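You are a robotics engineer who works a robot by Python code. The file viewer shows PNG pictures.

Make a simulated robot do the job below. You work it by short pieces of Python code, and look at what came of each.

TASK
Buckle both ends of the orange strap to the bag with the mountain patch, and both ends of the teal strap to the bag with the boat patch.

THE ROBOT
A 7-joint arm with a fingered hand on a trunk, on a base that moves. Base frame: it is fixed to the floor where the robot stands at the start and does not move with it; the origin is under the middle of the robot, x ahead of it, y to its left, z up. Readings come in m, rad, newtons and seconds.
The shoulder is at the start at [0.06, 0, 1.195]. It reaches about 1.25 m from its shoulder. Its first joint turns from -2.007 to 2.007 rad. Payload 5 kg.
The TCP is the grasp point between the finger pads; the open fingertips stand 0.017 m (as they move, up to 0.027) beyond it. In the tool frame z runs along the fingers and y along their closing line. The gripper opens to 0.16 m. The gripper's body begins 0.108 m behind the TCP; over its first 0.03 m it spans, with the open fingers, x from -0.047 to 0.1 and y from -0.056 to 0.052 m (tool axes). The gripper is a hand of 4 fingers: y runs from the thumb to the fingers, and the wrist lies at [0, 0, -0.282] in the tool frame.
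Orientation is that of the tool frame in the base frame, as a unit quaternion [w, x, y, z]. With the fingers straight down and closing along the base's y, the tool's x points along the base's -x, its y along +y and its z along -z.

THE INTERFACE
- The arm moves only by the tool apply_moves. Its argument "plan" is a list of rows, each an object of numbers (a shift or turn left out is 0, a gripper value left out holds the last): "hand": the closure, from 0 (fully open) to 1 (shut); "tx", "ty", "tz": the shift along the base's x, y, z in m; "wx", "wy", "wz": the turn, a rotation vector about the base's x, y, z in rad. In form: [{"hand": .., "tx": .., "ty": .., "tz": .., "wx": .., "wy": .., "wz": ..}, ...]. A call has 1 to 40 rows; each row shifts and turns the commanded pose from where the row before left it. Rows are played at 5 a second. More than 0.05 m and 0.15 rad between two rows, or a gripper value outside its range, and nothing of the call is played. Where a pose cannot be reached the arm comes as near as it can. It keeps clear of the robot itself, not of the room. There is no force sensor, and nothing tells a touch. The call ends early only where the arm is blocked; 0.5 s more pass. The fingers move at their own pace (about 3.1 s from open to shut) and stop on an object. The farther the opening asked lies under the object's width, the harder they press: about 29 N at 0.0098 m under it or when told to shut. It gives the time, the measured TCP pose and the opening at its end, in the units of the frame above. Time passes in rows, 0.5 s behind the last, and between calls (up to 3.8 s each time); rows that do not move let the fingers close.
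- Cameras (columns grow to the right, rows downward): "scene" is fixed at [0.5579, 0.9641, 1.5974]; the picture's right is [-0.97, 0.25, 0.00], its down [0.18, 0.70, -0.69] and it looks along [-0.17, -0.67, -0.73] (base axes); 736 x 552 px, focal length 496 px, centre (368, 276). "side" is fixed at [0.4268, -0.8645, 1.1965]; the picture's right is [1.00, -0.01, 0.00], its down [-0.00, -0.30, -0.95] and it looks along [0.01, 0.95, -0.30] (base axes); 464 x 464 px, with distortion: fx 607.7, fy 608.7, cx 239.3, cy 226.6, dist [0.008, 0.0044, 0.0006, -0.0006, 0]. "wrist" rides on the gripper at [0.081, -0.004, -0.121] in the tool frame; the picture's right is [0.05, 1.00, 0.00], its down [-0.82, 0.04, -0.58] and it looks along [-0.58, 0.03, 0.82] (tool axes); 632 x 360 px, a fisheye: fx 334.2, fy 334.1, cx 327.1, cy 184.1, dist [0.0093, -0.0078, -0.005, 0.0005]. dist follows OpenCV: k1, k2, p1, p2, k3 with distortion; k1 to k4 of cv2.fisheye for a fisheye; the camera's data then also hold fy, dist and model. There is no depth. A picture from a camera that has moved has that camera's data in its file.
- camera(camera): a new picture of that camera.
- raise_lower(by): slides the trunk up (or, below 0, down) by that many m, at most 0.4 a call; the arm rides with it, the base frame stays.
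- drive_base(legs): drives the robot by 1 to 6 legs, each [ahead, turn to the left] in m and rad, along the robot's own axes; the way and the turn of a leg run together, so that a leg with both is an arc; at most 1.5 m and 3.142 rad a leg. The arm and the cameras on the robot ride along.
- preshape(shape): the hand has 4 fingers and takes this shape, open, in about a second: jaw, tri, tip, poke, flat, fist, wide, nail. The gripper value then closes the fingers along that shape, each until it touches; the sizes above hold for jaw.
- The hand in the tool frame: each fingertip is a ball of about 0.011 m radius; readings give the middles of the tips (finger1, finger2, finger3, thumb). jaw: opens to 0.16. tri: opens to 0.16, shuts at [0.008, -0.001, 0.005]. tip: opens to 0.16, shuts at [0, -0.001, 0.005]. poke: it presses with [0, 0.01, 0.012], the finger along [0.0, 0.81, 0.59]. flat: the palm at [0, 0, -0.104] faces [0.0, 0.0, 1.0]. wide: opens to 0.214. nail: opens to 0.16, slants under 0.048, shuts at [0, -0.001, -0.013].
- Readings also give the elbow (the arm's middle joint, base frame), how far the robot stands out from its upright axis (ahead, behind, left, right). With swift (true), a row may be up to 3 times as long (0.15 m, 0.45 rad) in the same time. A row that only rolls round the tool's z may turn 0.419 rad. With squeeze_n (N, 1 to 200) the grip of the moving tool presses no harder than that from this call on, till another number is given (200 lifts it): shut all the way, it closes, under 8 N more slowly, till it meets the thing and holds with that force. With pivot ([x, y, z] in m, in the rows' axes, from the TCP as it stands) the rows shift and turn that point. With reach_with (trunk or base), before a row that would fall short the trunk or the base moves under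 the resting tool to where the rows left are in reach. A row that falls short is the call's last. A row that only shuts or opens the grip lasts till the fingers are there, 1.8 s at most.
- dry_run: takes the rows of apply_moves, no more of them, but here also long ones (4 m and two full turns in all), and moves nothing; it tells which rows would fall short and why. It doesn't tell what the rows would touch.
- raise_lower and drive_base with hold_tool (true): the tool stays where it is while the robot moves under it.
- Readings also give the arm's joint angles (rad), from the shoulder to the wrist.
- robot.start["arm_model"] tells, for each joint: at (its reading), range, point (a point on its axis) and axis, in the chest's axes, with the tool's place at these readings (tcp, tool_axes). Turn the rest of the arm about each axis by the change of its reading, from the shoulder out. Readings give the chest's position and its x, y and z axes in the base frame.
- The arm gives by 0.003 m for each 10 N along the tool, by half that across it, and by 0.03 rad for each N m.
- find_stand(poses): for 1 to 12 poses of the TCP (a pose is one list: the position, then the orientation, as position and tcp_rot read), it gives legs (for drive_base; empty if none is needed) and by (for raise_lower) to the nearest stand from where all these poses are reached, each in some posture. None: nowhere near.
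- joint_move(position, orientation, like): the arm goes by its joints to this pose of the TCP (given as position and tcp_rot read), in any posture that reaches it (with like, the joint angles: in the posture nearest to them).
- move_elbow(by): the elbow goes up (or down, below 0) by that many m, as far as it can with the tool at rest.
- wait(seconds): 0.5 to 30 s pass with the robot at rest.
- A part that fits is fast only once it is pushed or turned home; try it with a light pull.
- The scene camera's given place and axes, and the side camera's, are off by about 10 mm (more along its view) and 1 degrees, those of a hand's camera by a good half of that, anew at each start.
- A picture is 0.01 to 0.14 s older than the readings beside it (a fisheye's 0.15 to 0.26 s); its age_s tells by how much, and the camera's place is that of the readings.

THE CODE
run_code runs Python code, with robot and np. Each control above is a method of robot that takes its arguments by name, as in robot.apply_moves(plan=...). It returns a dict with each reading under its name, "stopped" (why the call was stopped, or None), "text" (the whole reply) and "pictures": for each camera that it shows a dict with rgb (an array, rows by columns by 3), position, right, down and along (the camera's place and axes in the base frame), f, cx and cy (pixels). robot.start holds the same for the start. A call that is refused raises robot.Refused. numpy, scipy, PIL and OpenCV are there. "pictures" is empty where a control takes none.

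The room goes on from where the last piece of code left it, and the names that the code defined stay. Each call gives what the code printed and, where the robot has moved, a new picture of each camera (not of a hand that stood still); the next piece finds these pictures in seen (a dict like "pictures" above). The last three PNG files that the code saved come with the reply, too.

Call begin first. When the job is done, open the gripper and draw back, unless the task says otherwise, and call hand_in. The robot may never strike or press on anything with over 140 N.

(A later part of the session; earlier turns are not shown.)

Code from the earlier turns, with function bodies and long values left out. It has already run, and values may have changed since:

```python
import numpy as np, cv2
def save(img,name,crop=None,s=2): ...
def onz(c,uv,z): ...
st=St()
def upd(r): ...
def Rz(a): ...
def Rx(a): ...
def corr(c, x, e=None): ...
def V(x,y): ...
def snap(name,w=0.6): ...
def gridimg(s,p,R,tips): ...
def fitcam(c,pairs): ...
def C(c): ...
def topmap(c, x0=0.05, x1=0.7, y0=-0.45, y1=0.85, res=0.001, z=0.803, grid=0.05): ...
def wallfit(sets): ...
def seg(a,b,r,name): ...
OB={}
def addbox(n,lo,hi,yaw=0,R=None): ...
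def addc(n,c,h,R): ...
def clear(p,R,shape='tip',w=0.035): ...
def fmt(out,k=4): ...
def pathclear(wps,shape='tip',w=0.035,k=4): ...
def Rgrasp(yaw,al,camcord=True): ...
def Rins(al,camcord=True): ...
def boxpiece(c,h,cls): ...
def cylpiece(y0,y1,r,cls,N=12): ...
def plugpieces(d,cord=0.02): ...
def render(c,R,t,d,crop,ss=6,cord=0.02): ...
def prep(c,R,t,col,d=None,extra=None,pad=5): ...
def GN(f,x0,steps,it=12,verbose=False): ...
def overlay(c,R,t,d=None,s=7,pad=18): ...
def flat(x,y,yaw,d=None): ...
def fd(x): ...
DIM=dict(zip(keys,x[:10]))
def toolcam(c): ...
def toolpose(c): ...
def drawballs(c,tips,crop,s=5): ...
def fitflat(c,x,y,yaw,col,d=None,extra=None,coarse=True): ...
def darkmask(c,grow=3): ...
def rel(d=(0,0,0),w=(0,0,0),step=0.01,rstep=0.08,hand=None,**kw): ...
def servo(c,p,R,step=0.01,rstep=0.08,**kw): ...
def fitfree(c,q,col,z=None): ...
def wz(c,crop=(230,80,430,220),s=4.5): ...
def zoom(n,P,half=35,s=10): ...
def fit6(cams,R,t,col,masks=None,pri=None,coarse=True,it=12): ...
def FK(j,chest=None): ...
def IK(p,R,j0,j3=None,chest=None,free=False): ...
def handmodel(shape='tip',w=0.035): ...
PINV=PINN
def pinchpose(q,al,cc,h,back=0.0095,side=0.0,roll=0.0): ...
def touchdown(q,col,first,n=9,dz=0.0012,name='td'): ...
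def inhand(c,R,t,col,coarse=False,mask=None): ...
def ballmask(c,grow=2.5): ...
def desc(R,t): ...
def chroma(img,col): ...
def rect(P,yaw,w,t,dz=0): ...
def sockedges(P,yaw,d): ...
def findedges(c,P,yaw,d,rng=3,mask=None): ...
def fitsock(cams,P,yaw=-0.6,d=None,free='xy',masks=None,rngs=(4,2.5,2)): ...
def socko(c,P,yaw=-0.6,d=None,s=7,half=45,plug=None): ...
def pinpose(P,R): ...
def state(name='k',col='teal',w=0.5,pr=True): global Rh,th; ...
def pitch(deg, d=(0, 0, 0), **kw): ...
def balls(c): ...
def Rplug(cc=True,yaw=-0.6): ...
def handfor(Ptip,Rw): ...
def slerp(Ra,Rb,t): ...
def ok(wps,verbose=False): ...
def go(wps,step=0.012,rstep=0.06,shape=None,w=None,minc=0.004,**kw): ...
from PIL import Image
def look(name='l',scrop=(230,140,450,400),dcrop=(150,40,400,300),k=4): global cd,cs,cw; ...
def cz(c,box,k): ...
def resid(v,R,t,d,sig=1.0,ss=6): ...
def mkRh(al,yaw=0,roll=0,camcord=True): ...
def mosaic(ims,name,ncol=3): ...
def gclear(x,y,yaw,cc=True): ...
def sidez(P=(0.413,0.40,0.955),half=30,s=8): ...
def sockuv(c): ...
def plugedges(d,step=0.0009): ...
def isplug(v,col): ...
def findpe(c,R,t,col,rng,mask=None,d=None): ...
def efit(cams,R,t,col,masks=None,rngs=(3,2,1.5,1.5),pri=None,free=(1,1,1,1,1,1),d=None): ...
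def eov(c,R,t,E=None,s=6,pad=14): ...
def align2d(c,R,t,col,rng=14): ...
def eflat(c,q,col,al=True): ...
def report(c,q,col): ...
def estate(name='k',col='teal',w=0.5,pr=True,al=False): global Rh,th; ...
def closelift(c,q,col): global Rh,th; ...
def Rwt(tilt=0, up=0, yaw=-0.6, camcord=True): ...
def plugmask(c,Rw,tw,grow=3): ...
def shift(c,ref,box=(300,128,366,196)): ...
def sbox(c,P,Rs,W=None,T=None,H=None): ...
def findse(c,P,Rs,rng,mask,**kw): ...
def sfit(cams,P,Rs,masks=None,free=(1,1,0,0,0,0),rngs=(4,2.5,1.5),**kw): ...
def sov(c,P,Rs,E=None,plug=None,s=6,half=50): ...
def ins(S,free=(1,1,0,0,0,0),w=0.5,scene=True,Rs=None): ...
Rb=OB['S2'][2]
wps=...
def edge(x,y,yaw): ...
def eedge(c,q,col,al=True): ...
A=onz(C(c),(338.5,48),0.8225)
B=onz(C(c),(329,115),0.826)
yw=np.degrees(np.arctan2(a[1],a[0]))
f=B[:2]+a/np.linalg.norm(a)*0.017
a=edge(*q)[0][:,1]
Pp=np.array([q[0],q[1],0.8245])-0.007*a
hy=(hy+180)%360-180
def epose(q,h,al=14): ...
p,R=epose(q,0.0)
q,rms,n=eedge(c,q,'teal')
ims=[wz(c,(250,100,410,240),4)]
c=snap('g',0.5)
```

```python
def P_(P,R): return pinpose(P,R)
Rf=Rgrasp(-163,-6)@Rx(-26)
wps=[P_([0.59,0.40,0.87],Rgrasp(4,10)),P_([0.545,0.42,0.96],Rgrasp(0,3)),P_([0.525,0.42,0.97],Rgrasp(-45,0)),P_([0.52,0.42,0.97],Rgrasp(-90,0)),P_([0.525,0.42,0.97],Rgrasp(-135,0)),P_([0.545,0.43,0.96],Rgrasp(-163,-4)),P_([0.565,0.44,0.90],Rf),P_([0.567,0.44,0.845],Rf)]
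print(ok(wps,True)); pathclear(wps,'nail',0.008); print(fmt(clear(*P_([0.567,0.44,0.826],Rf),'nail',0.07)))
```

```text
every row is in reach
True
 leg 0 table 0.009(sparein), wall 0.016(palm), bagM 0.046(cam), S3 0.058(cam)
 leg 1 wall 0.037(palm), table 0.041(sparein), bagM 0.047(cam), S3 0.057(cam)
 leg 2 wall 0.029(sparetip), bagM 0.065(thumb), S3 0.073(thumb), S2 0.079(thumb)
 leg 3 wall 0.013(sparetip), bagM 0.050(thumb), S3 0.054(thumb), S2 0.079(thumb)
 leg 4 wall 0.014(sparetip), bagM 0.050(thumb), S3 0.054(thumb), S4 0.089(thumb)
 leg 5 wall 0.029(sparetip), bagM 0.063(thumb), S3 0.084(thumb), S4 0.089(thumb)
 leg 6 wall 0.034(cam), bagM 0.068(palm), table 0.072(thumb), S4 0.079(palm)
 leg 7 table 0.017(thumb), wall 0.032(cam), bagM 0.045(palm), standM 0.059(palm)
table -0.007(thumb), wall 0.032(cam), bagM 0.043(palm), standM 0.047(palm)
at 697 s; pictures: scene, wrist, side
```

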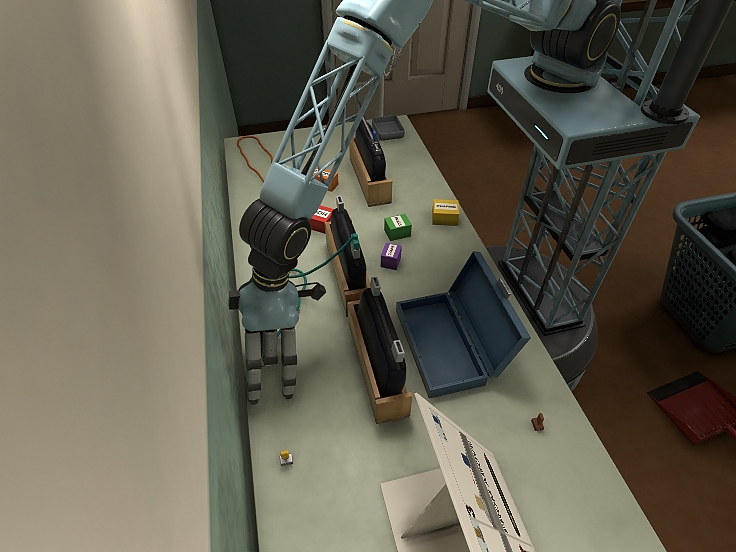

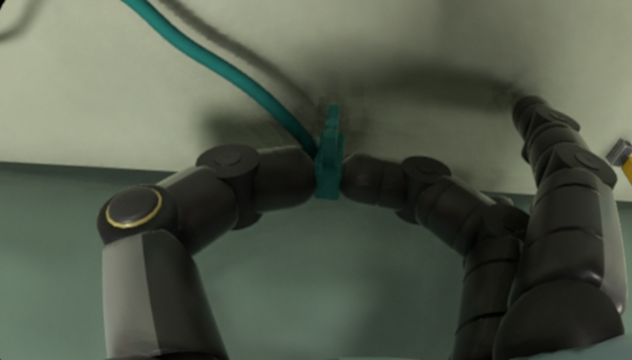

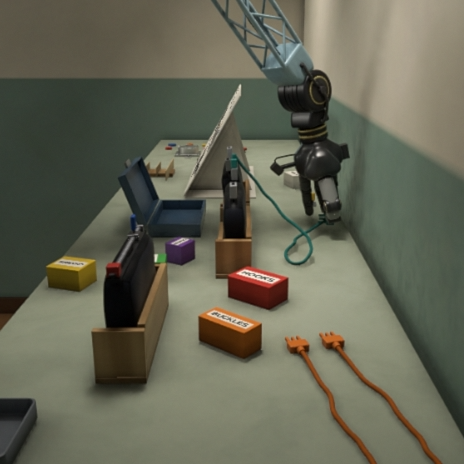

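```python
go(wps,step=0.008,rstep=0.06)
c=snap('g',0.8); look(scrop=(220,200,430,440),k=4,dcrop=(220,110,400,300)); save(c,'w.png',crop=(200,40,460,260),s=5)
```

```text
at 716 s; pictures: scene, wrist, side, l.png, w.png
```

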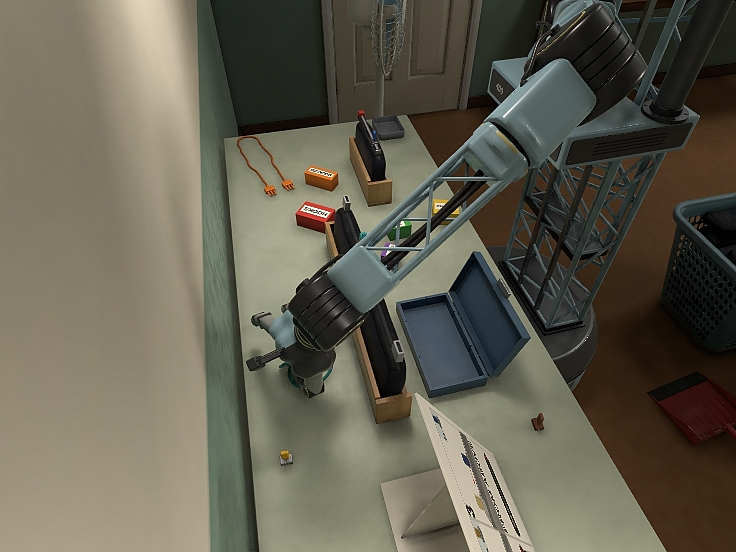

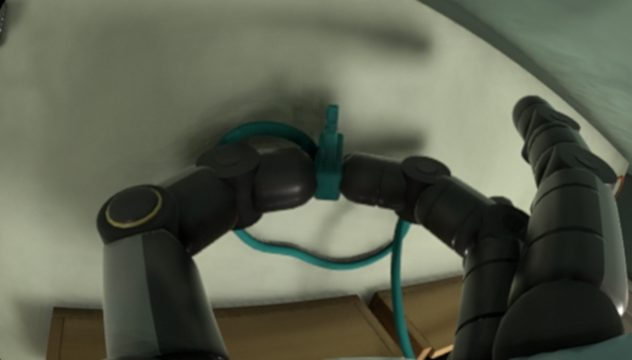

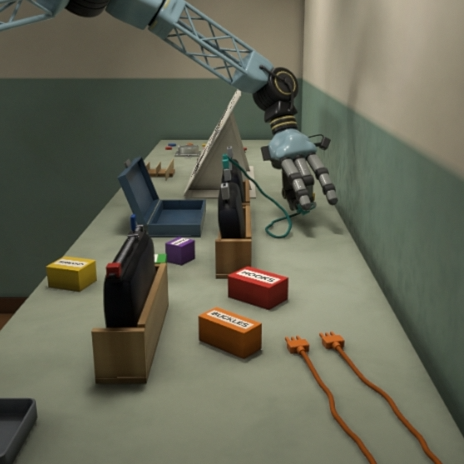

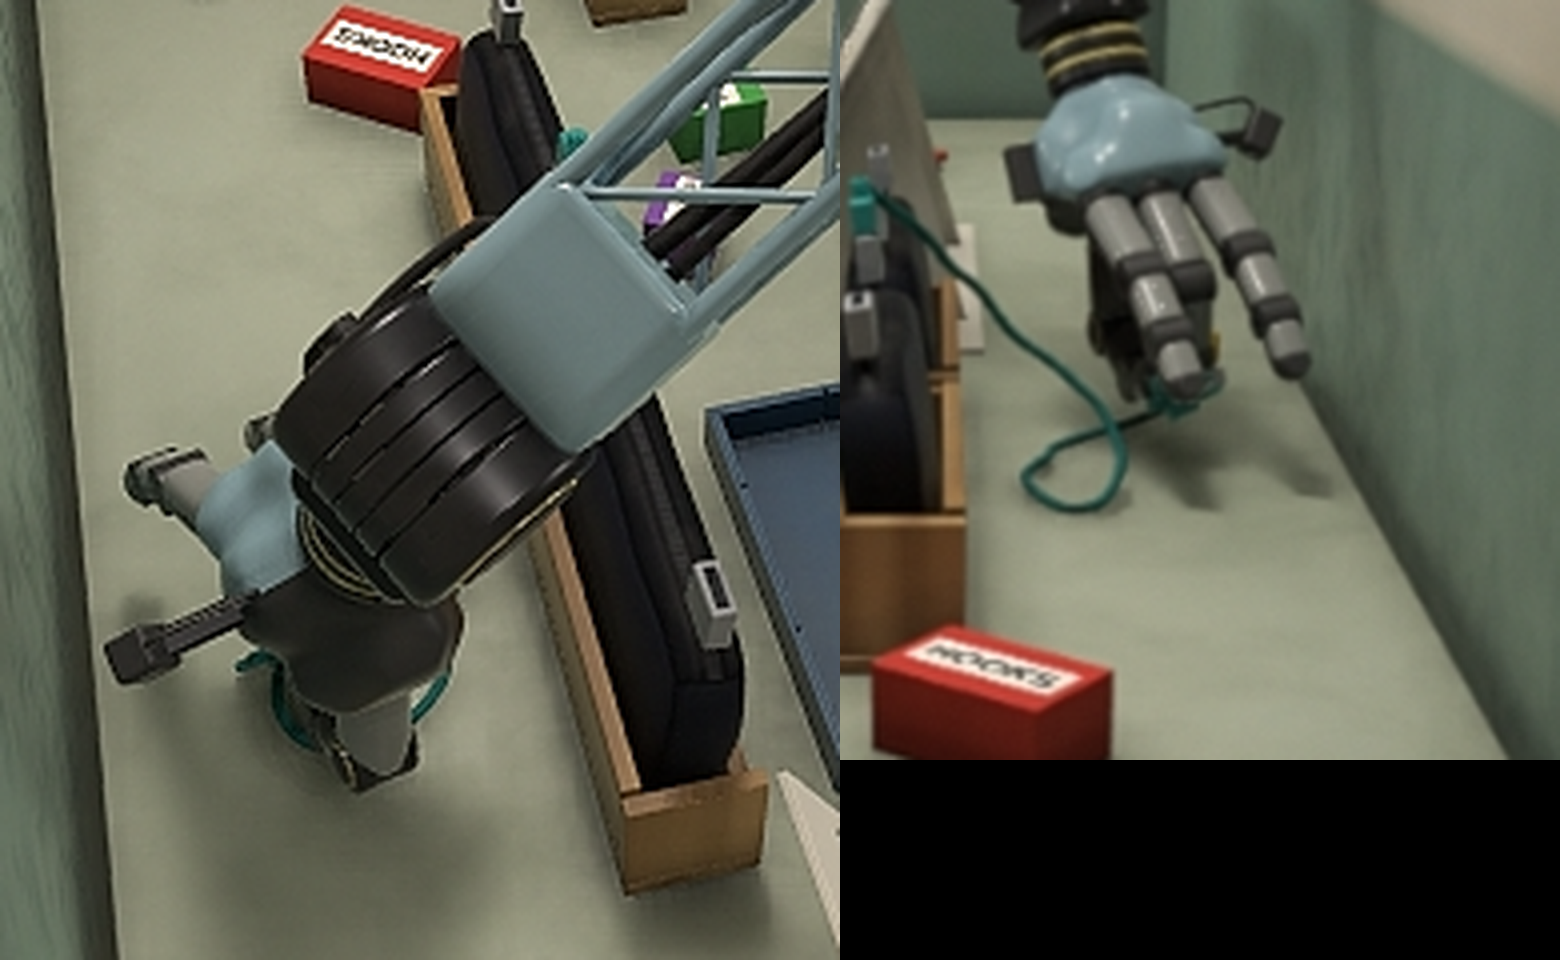

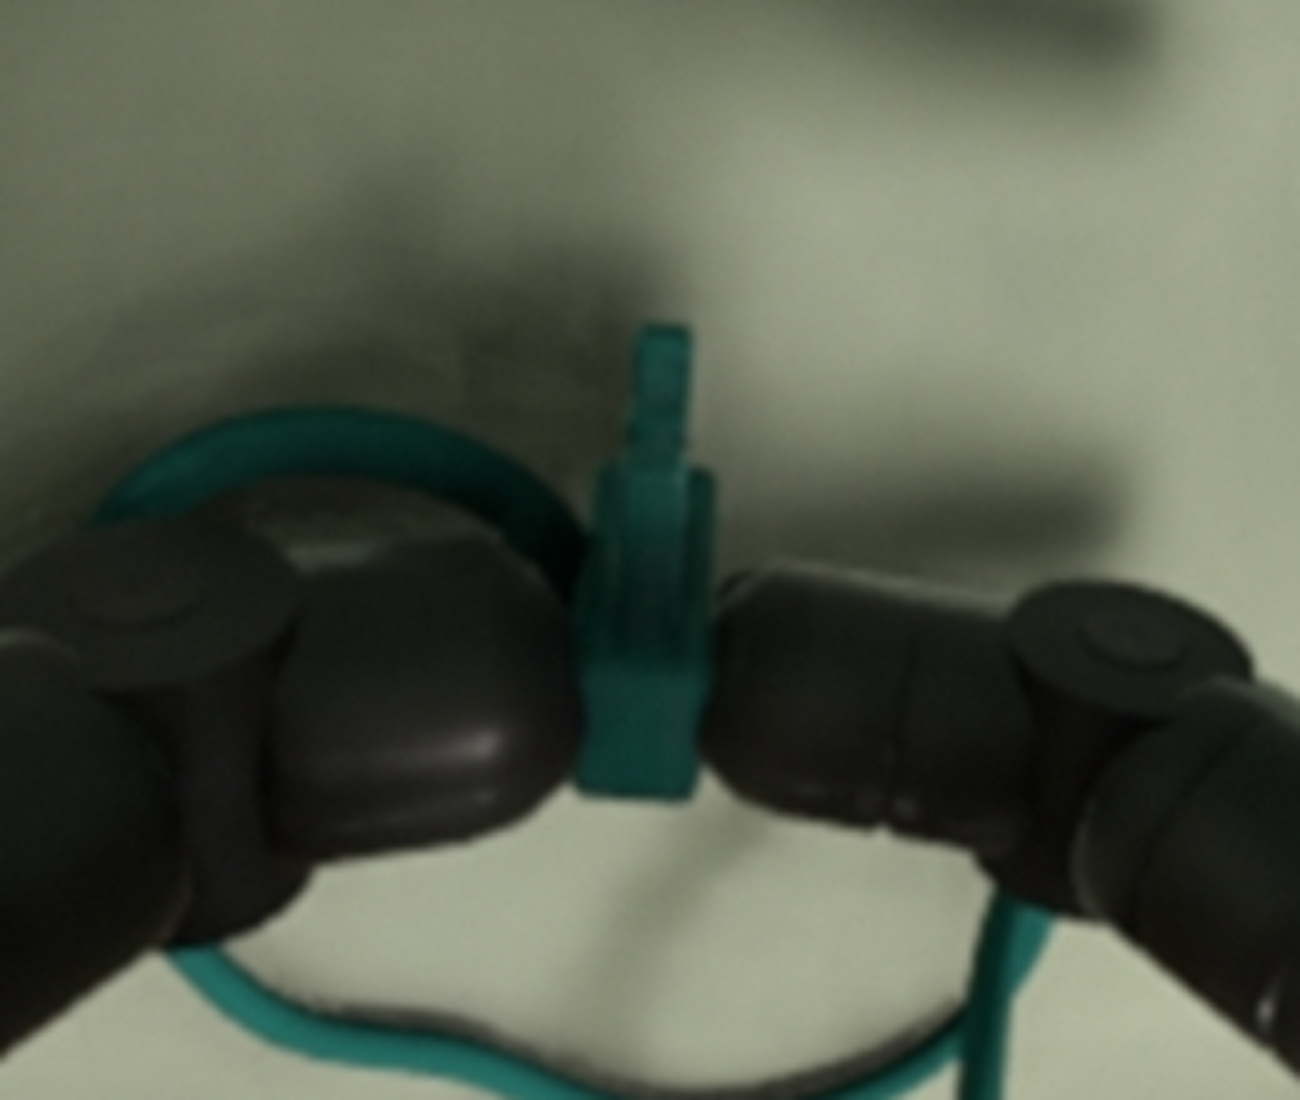

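```python
Rf=Rgrasp(-160,-2)@Rx(-4)
wps=[P_([0.563,0.44,0.848],Rf),P_([0.563,0.44,0.8268],Rf)]
print(ok(wps,True)); pathclear(wps,'nail',0.008); go(wps,step=0.004,rstep=0.04)
ims=[]; c=snap('g',0.5); ims.append(wz(c,(200,60,460,300),2.4))
upd(robot.apply_moves(plan=[{'hand':0.90},{},{}])); c=snap('g',0.8); ims.append(wz(c,(200,60,460,300),2.4)); print(st.r['gripper_width'])
rel((0,0,0.004),step=0.001); c=snap('g',0.8); ims.append(wz(c,(200,60,460,300),2.4))
mosaic(ims,'m.png')
```

```text
every row is in reach
True
 leg 0 wall 0.018(cam), table 0.018(thumb), bagM 0.046(palm), standM 0.060(palm)
 leg 1 table 0.009(sparein), wall 0.018(cam), bagM 0.061(palm), standM 0.071(palm)
0.0173
at 724 s; pictures: scene, wrist, side, m.png
```

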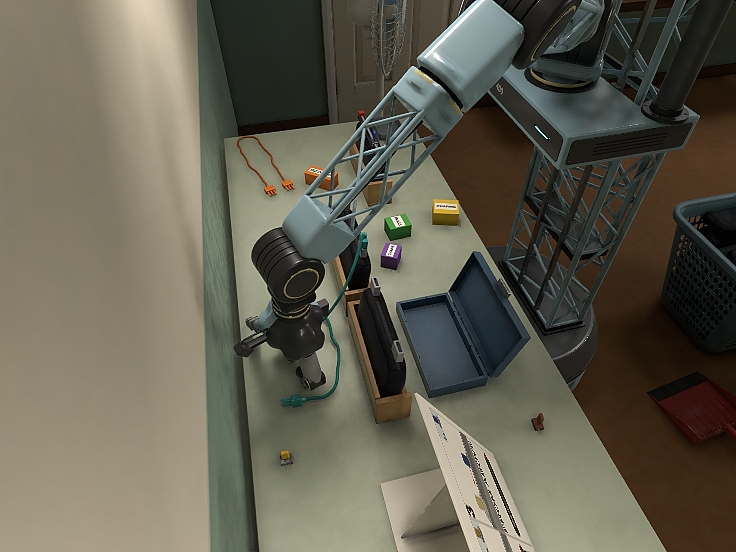

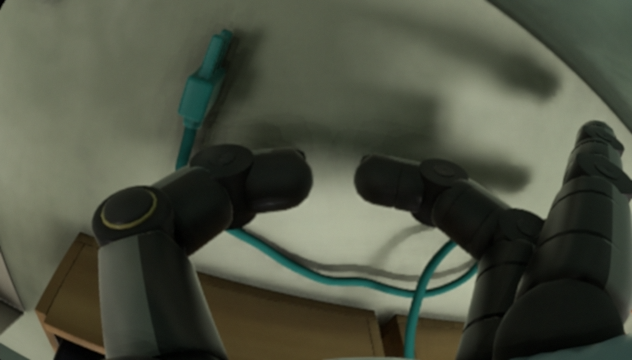

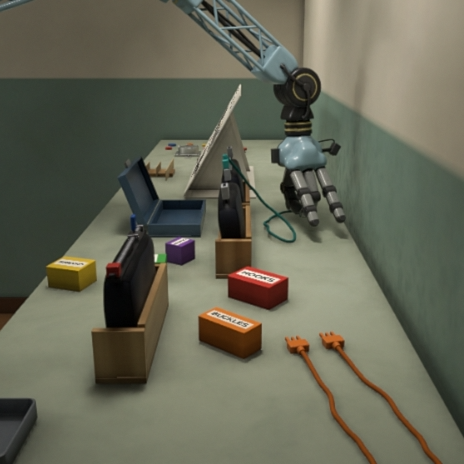

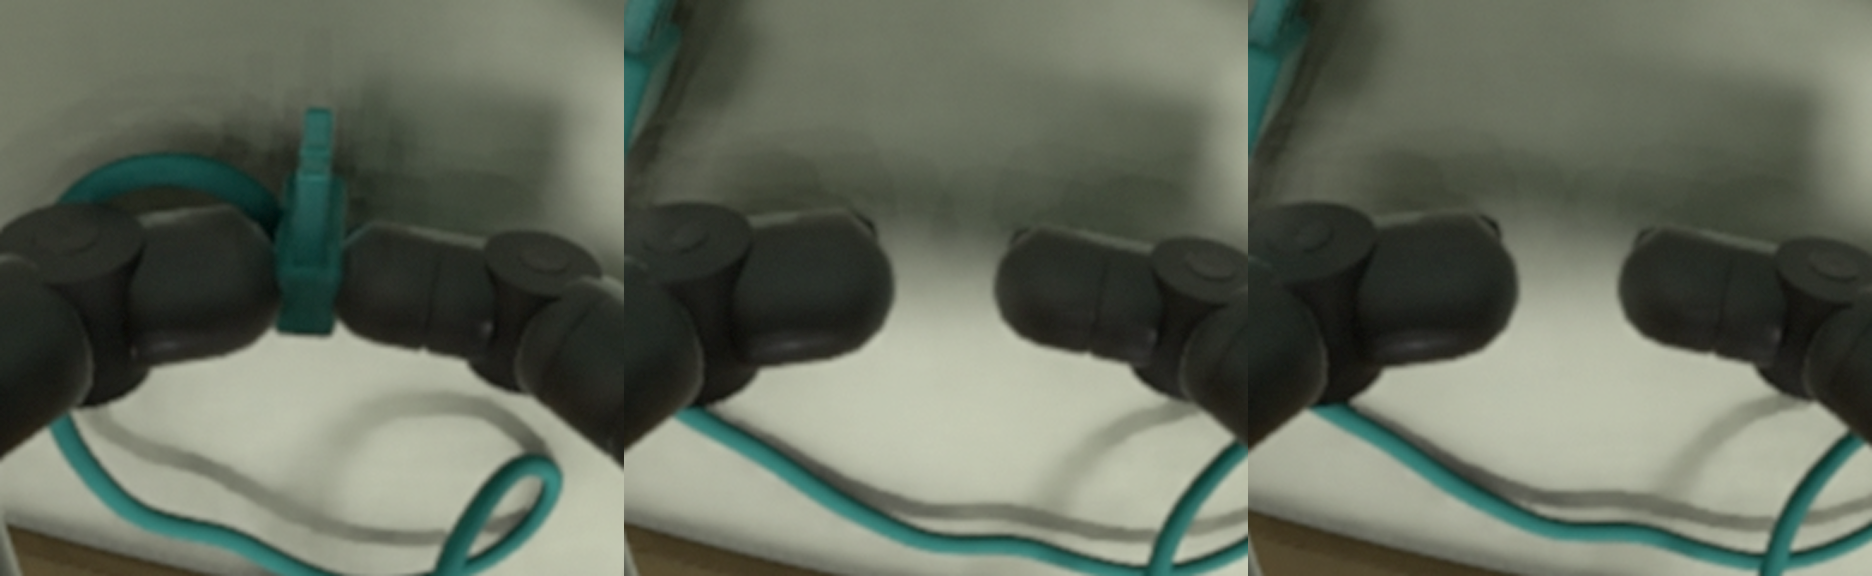

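```python
wps=[P_([0.56,0.44,0.90],Rgrasp(-160,-2)),P_([0.535,0.43,0.98],Rgrasp(-150,0)),P_([0.515,0.43,0.99],Rgrasp(-125,0)),P_([0.512,0.43,0.99],Rgrasp(-90,0)),P_([0.515,0.44,0.99],Rgrasp(-55,0)),P_([0.55,0.46,0.98],Rgrasp(5,2)),P_([0.58,0.475,0.90],Rgrasp(5,2))]
print(ok(wps,True)); pathclear(wps,'nail',0.04)
upd(robot.apply_moves(plan=[{'hand':0.7,'tz':0.01}]))
go(wps,step=0.02,rstep=0.12)
c=snap('t2b',0.8); look(scrop=(220,200,430,480),k=3,dcrop=(200,110,400,300)); save(c,'w.png',crop=(180,0,520,220),s=5)
```

```text
every row is in reach
True
 leg 0 wall 0.017(cam), table 0.019(thumb), bagM 0.063(palm), standM 0.073(thumb)
 leg 1 wall 0.019(cam), bagM 0.075(thumb), standM 0.082(thumb), table 0.090(sparetip)
 leg 2 wall 0.030(sparetip), bagM 0.060(thumb), S3 0.076(thumb), S4 0.079(thumb)
 leg 3 wall 0.022(sparetip), S3 0.050(thumb), bagM 0.056(thumb), S4 0.079(thumb)
 leg 4 wall 0.022(sparetip), S3 0.049(thumb), bagM 0.056(thumb), S2 0.096(thumb)
 leg 5 wall 0.029(sparetip), S3 0.057(thumb), bagM 0.062(thumb), S2 0.095(thumb)
 leg 6 wall 0.031(palm), slider 0.058(sparetip), bagM 0.081(sparetip), standM 0.086(sparetip)
at 734 s; pictures: scene, wrist, side, l.png, w.png
```

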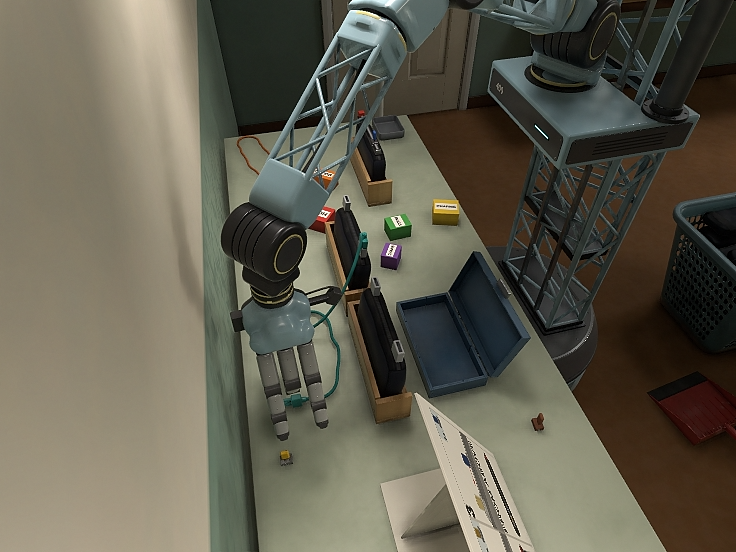

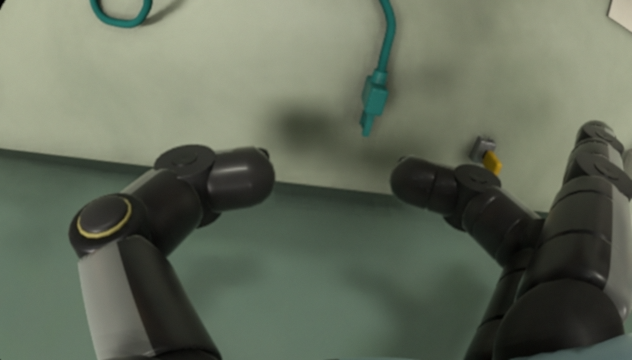

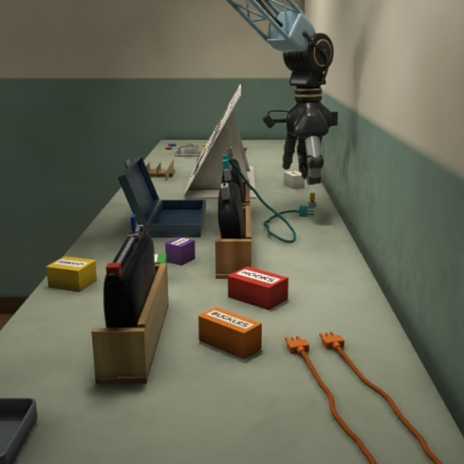

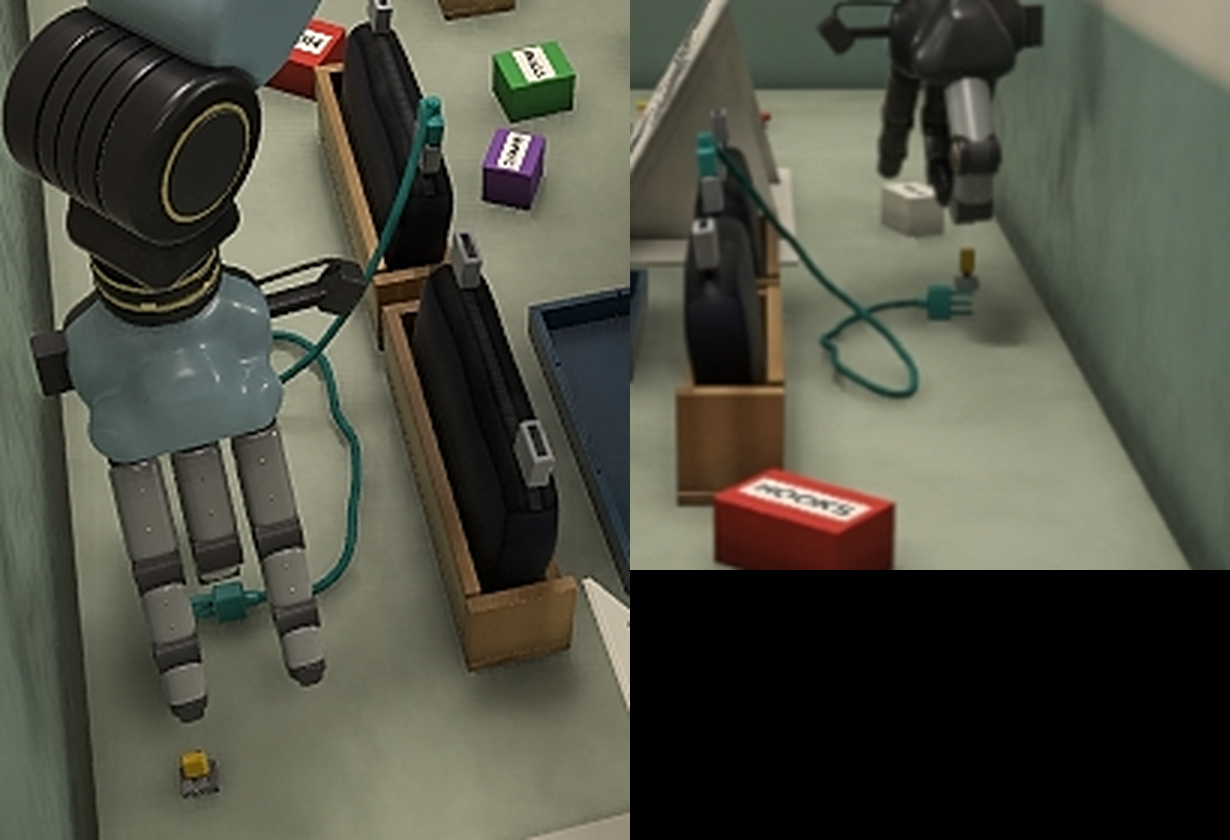

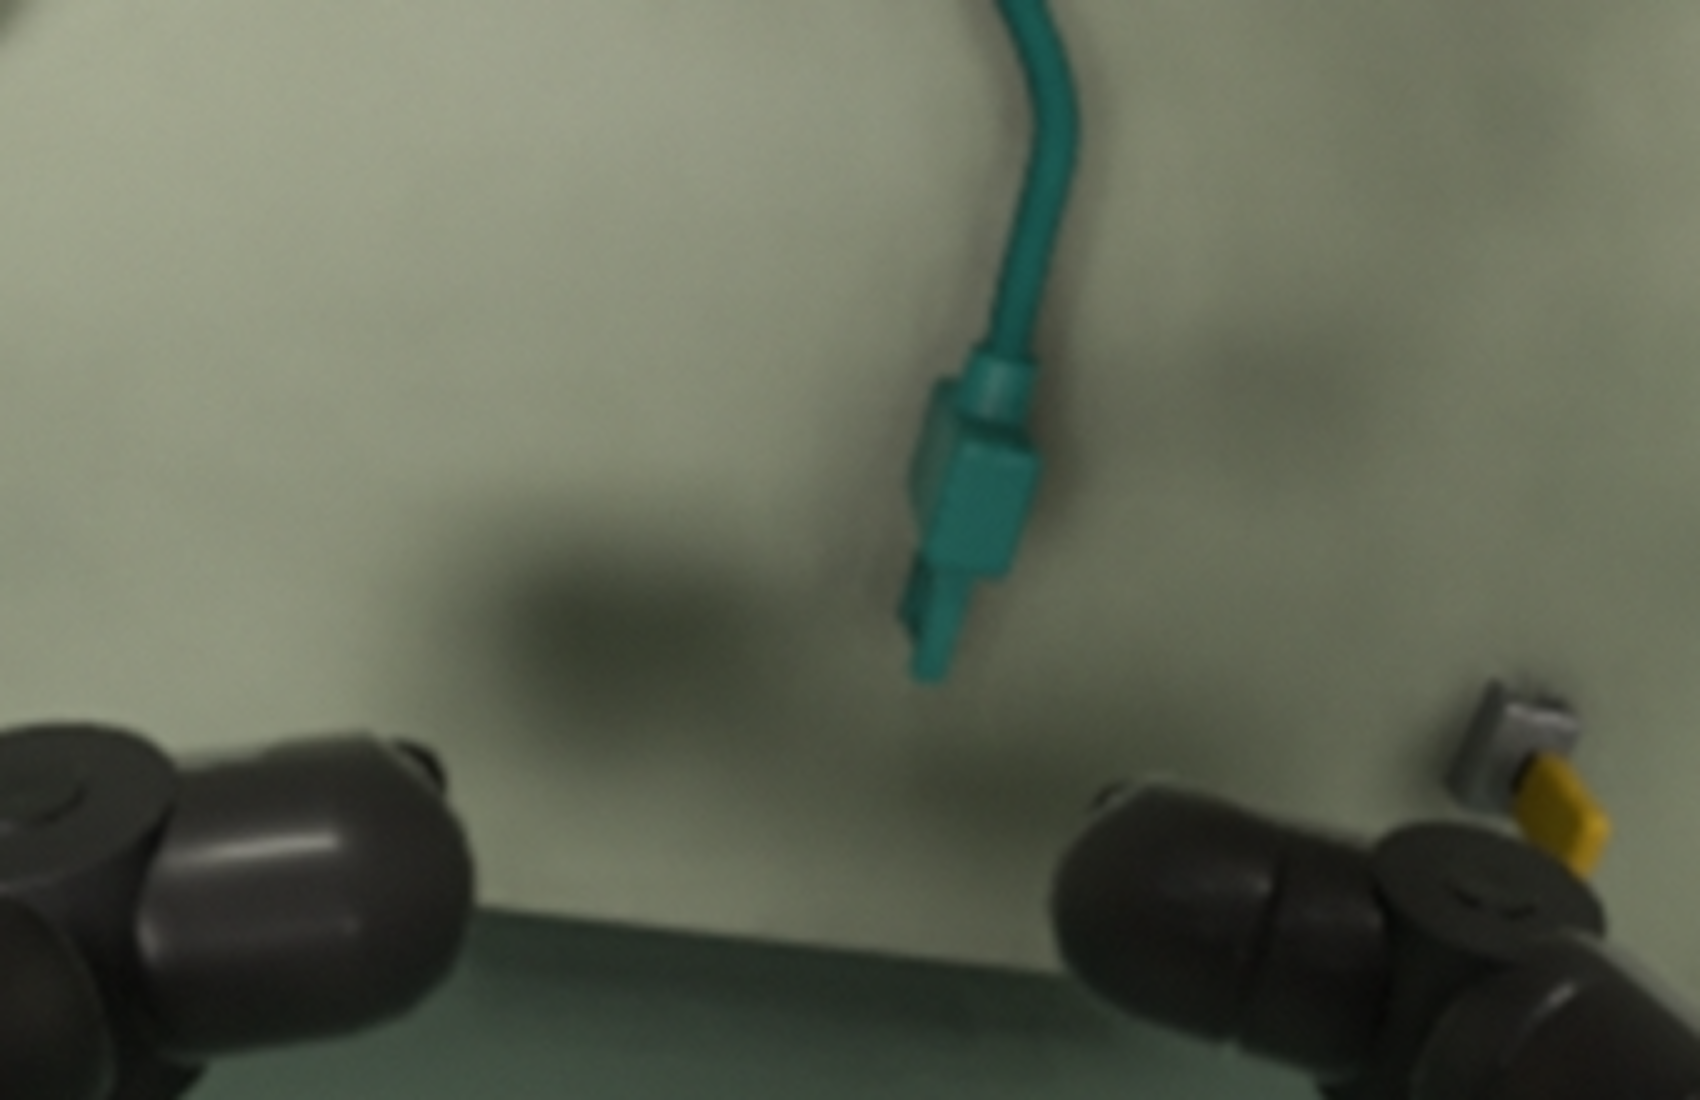

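```python
A=onz(C(c),(365.5,135),0.8225); B=onz(C(c),(378,91),0.826); a=(A-B)[:2]; yw=np.degrees(np.arctan2(a[1],a[0])); f=B[:2]+a/np.linalg.norm(a)*0.017
q,rms,n=eedge(c,(f[0],f[1],yw),'teal'); print(q,rms,n)
tips=np.array(st.r['fingertips']); print(tips)
R=Rgrasp(22,2)@Rx(-8); F=tips[1]+(PINV-np.array([0,0,-0.013]))*[1,0,1]
a=edge(*q)[0][:,1]; s_=np.array([-a[1],a[0],0]); B0=np.array([q[0],q[1],0.8315])-0.007*a+s_*(0.005+0.011+0.005)
wps=[(B0+[0,0,0.04]-R@F,R),(B0-R@F,R),(B0-s_*0.028-R@F,R)]
print(ok(wps,True)); pathclear(wps,'nail',0.048)
go(wps[:2],step=0.006); c=snap('t2b',0.5); ims=[wz(c,(250,80,450,240),3)]
rel(-s_*0.012,step=0.004); c=snap('t2b',0.5); ims.append(wz(c,(250,80,450,240),3))
rel(-s_*0.012,step=0.004); c=snap('t2b',0.5); ims.append(wz(c,(250,80,450,240),3)); mosaic(ims,'m.png')
```

```text
[ 0.5834  0.5009 -3.5665] 0.40691057840491157 111
[[ 0.0301  0.1247 -0.0154]
 [ 0.0008  0.0333 -0.0122]
 [-0.03    0.1251 -0.0149]
 [-0.0003 -0.0364 -0.0146]]
every row is in reach
True
 leg 0 wall 0.017(palm), slider 0.048(sparetip), table 0.051(thumb), standM 0.061(sparetip)
 leg 1 table 0.011(thumb), slider 0.017(sparetip), wall 0.017(palm), standM 0.060(sparetip)
 leg 2 table 0.011(thumb), slider 0.017(sparetip), wall 0.017(palm), standM 0.056(sparetip)
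at 740 s; pictures: scene, wrist, side, m.png
```

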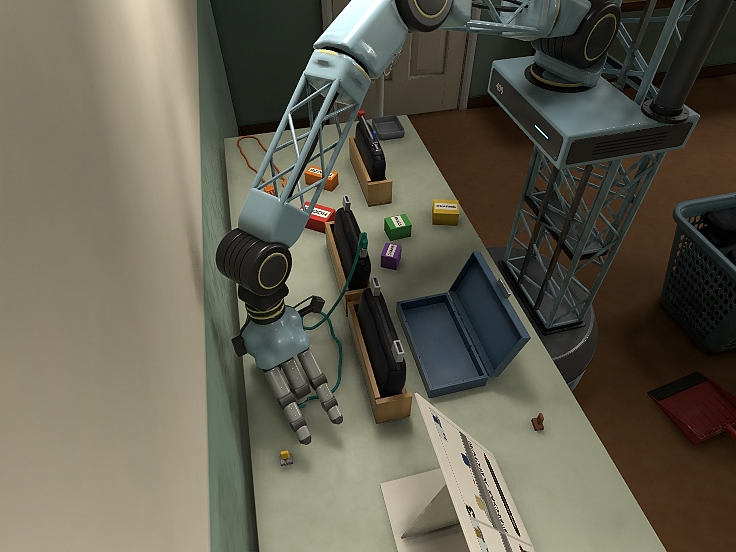

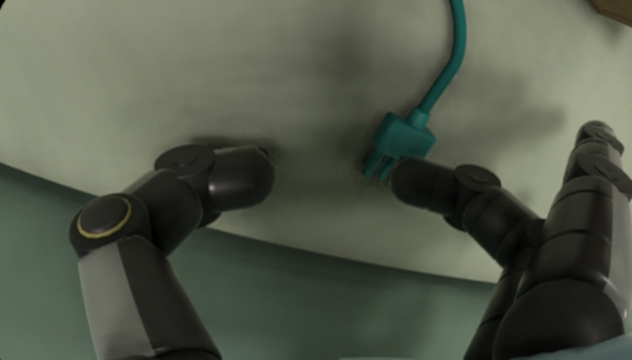

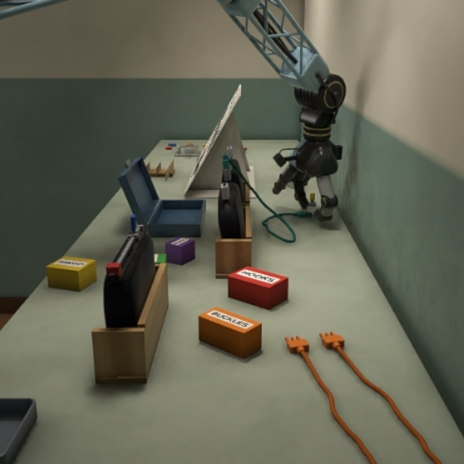

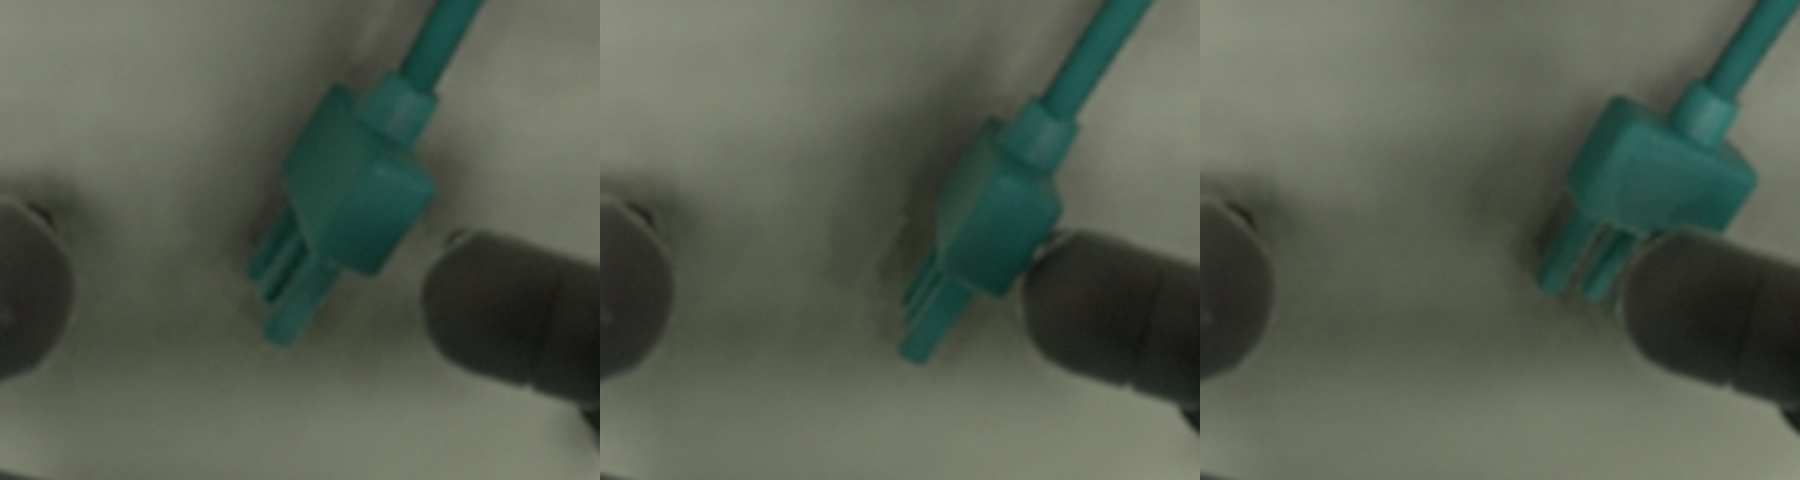

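```python
rel((0,0,0.015),step=0.005)
R=Rgrasp(22,2); go([(np.array([0.577,0.49,0.85]),R)],step=0.006); c=snap('t2c',0.6)
A=onz(C(c),np.argwhere(isplug(c['rgb'].astype(np.float32),'teal')[60:200,250:450]>0.25)[-1][::-1]+[250,60],0.805); print(A)
q,rms,n=eflat(c,(0.583,0.493,-5),'teal'); print(q,rms,n); Image.fromarray(eov(C(c),*flat(*q),efit.E[0],s=8)).save('o.png')
for yw in (-5,5,15,25):
    print(yw,[(y,round(gclear(0.583,y,yw)[0],3),gclear(0.583,y,yw)[1]) for y in (0.49,0.47,0.45,0.43)])
```

```text
[0.5963 0.5073 0.805 ]
[ 0.5788  0.4985 -0.7108] 0.3516993285002993 168
-5 [(0.49, np.float64(-0.018), 'slider'), (0.47, np.float64(-0.013), 'slider'), (0.45, np.float64(0.007), 'slider'), (0.43, np.float64(0.027), 'slider')]
5 [(0.49, np.float64(-0.01), 'slider'), (0.47, np.float64(-0.008), 'slider'), (0.45, np.float64(0.003), 'slider'), (0.43, np.float64(0.023), 'slider')]
15 [(0.49, np.float64(0.008), 'slider'), (0.47, np.float64(0.012), 'slider'), (0.45, np.float64(0.018), 'slider'), (0.43, np.float64(0.031), 'slider')]
25 [(0.49, np.float64(0.024), 'slider'), (0.47, np.float64(0.03), 'slider'), (0.45, np.float64(0.036), 'standM'), (0.43, np.float64(0.036), 'standM')]
at 743 s; pictures: scene, wrist, side, o.png
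```

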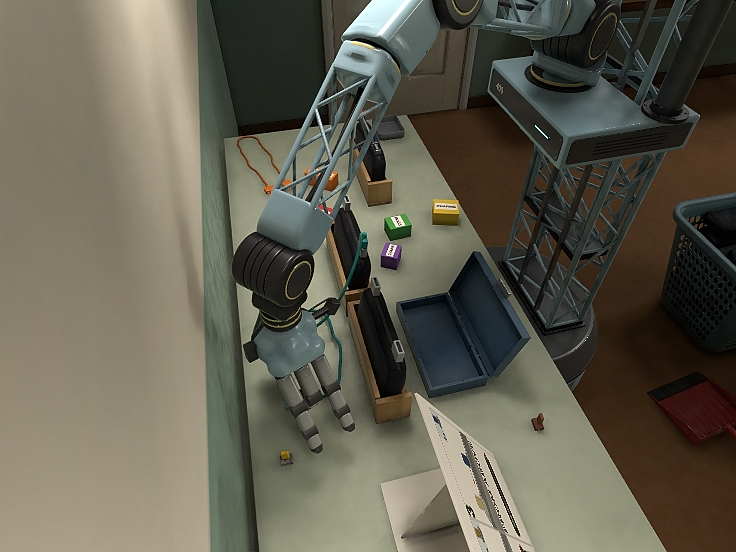

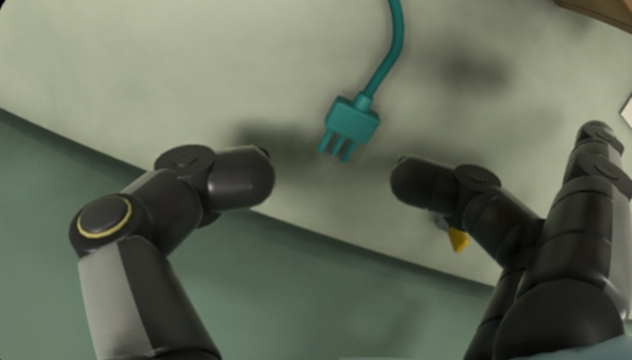

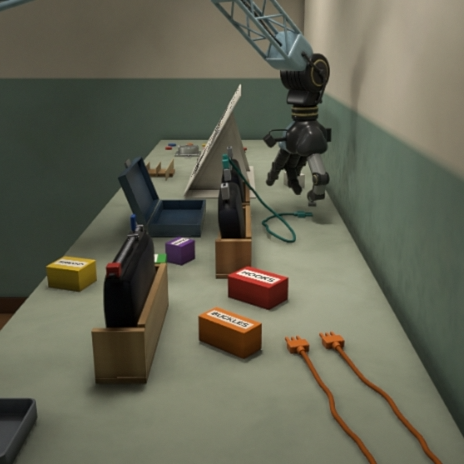

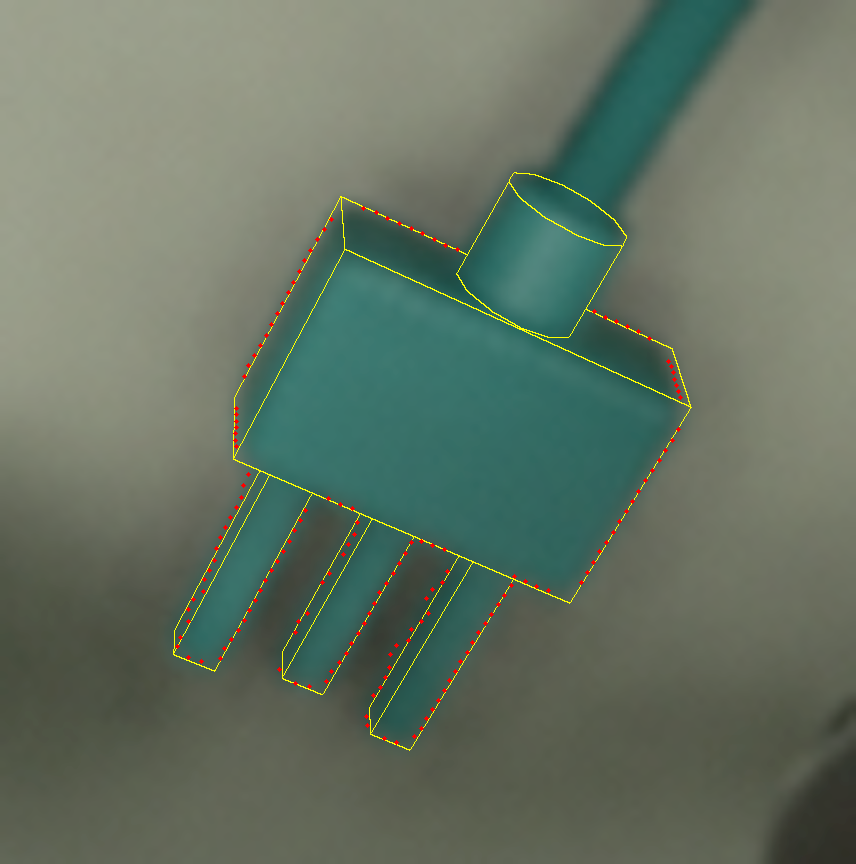

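```python
R=Rgrasp(24,1); tips=np.array(st.r['fingertips']); F=tips[1]+(PINV-np.array([0,0,-0.013]))*[1,0,1]
B0=np.array([0.5505,0.4985+0.019,0.8135])
wps=[(B0+[0,0,0.025]-R@F,R),(B0-R@F,R),(B0+[0.003,-0.025,0]-R@F,R)]
print(ok(wps,True)); pathclear(wps,'nail',0.048)
servo(c,*wps[0],step=0.006); c=snap('t2c',0.5); servo(c,*wps[1],step=0.004); c=snap('t2c',0.5); ims=[wz(c,(280,90,480,250),3)]
for k in range(2):
    rel([0.001,-0.009,0],step=0.003); c=snap('t2c',0.5); ims.append(wz(c,(280,90,480,250),3))
mosaic(ims,'m.png')
```

```text
every row is in reach
True
 leg 0 standM 0.029(sparetip), table 0.030(sparetip), slider 0.038(sparetip), bagM 0.039(cam)
 leg 1 table 0.005(sparetip), standM 0.029(sparetip), slider 0.032(spare), bagM 0.034(cam)
 leg 2 table 0.005(sparetip), standM 0.029(sparetip), slider 0.032(spare), bagM 0.034(cam)
at 751 s; pictures: scene, wrist, side, m.png
```

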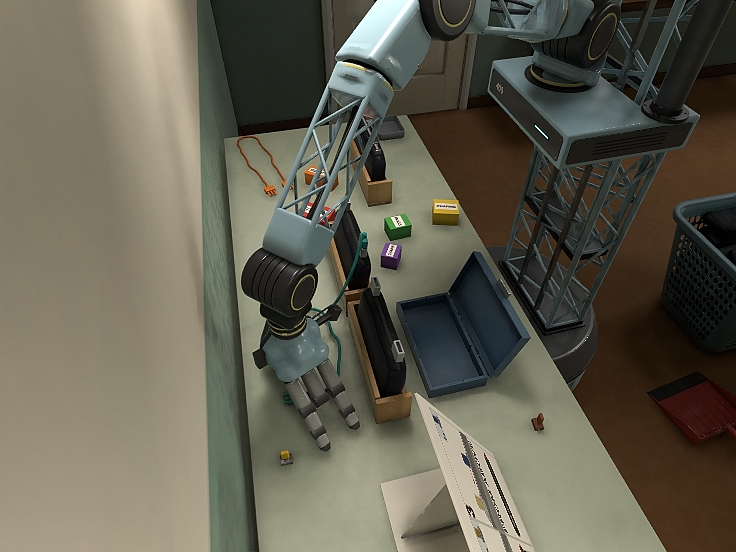

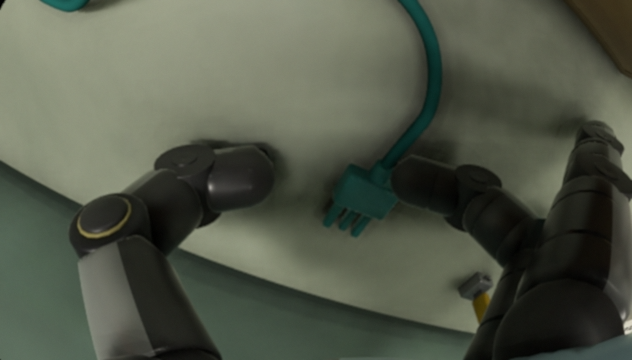

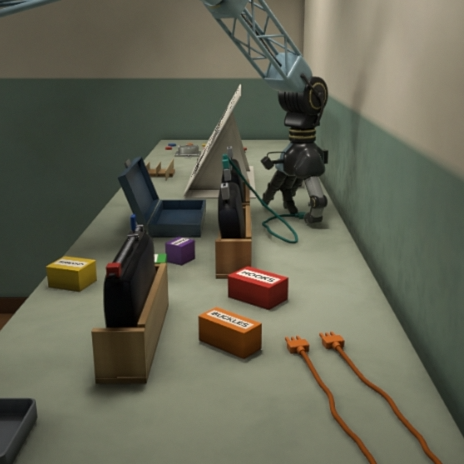

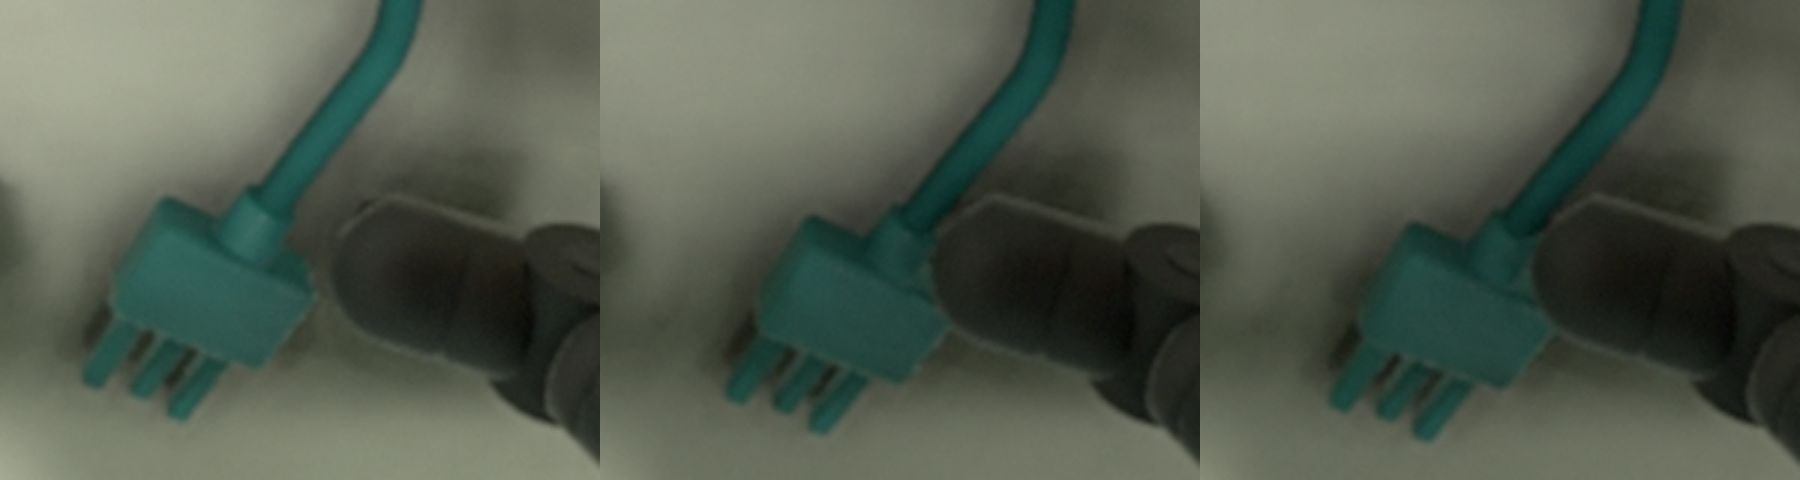

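```python
ims=[]
for k in range(2):
    rel([0.0,-0.027,0],step=0.004); c=snap('t2c',0.5); ims.append(wz(c,(280,90,480,250),3))
rel([-0.002,0.006,0.0],step=0.002); rel([0,0,0.03],step=0.006)
go([(np.array([0.572,0.44,0.85]),Rgrasp(5,3))],step=0.006); c=snap('t2c',0.6); ims.append(wz(c,(230,40,430,200),3))
mosaic(ims,'m.png')
```

```text
at 760 s; pictures: scene, wrist, side, m.png
```

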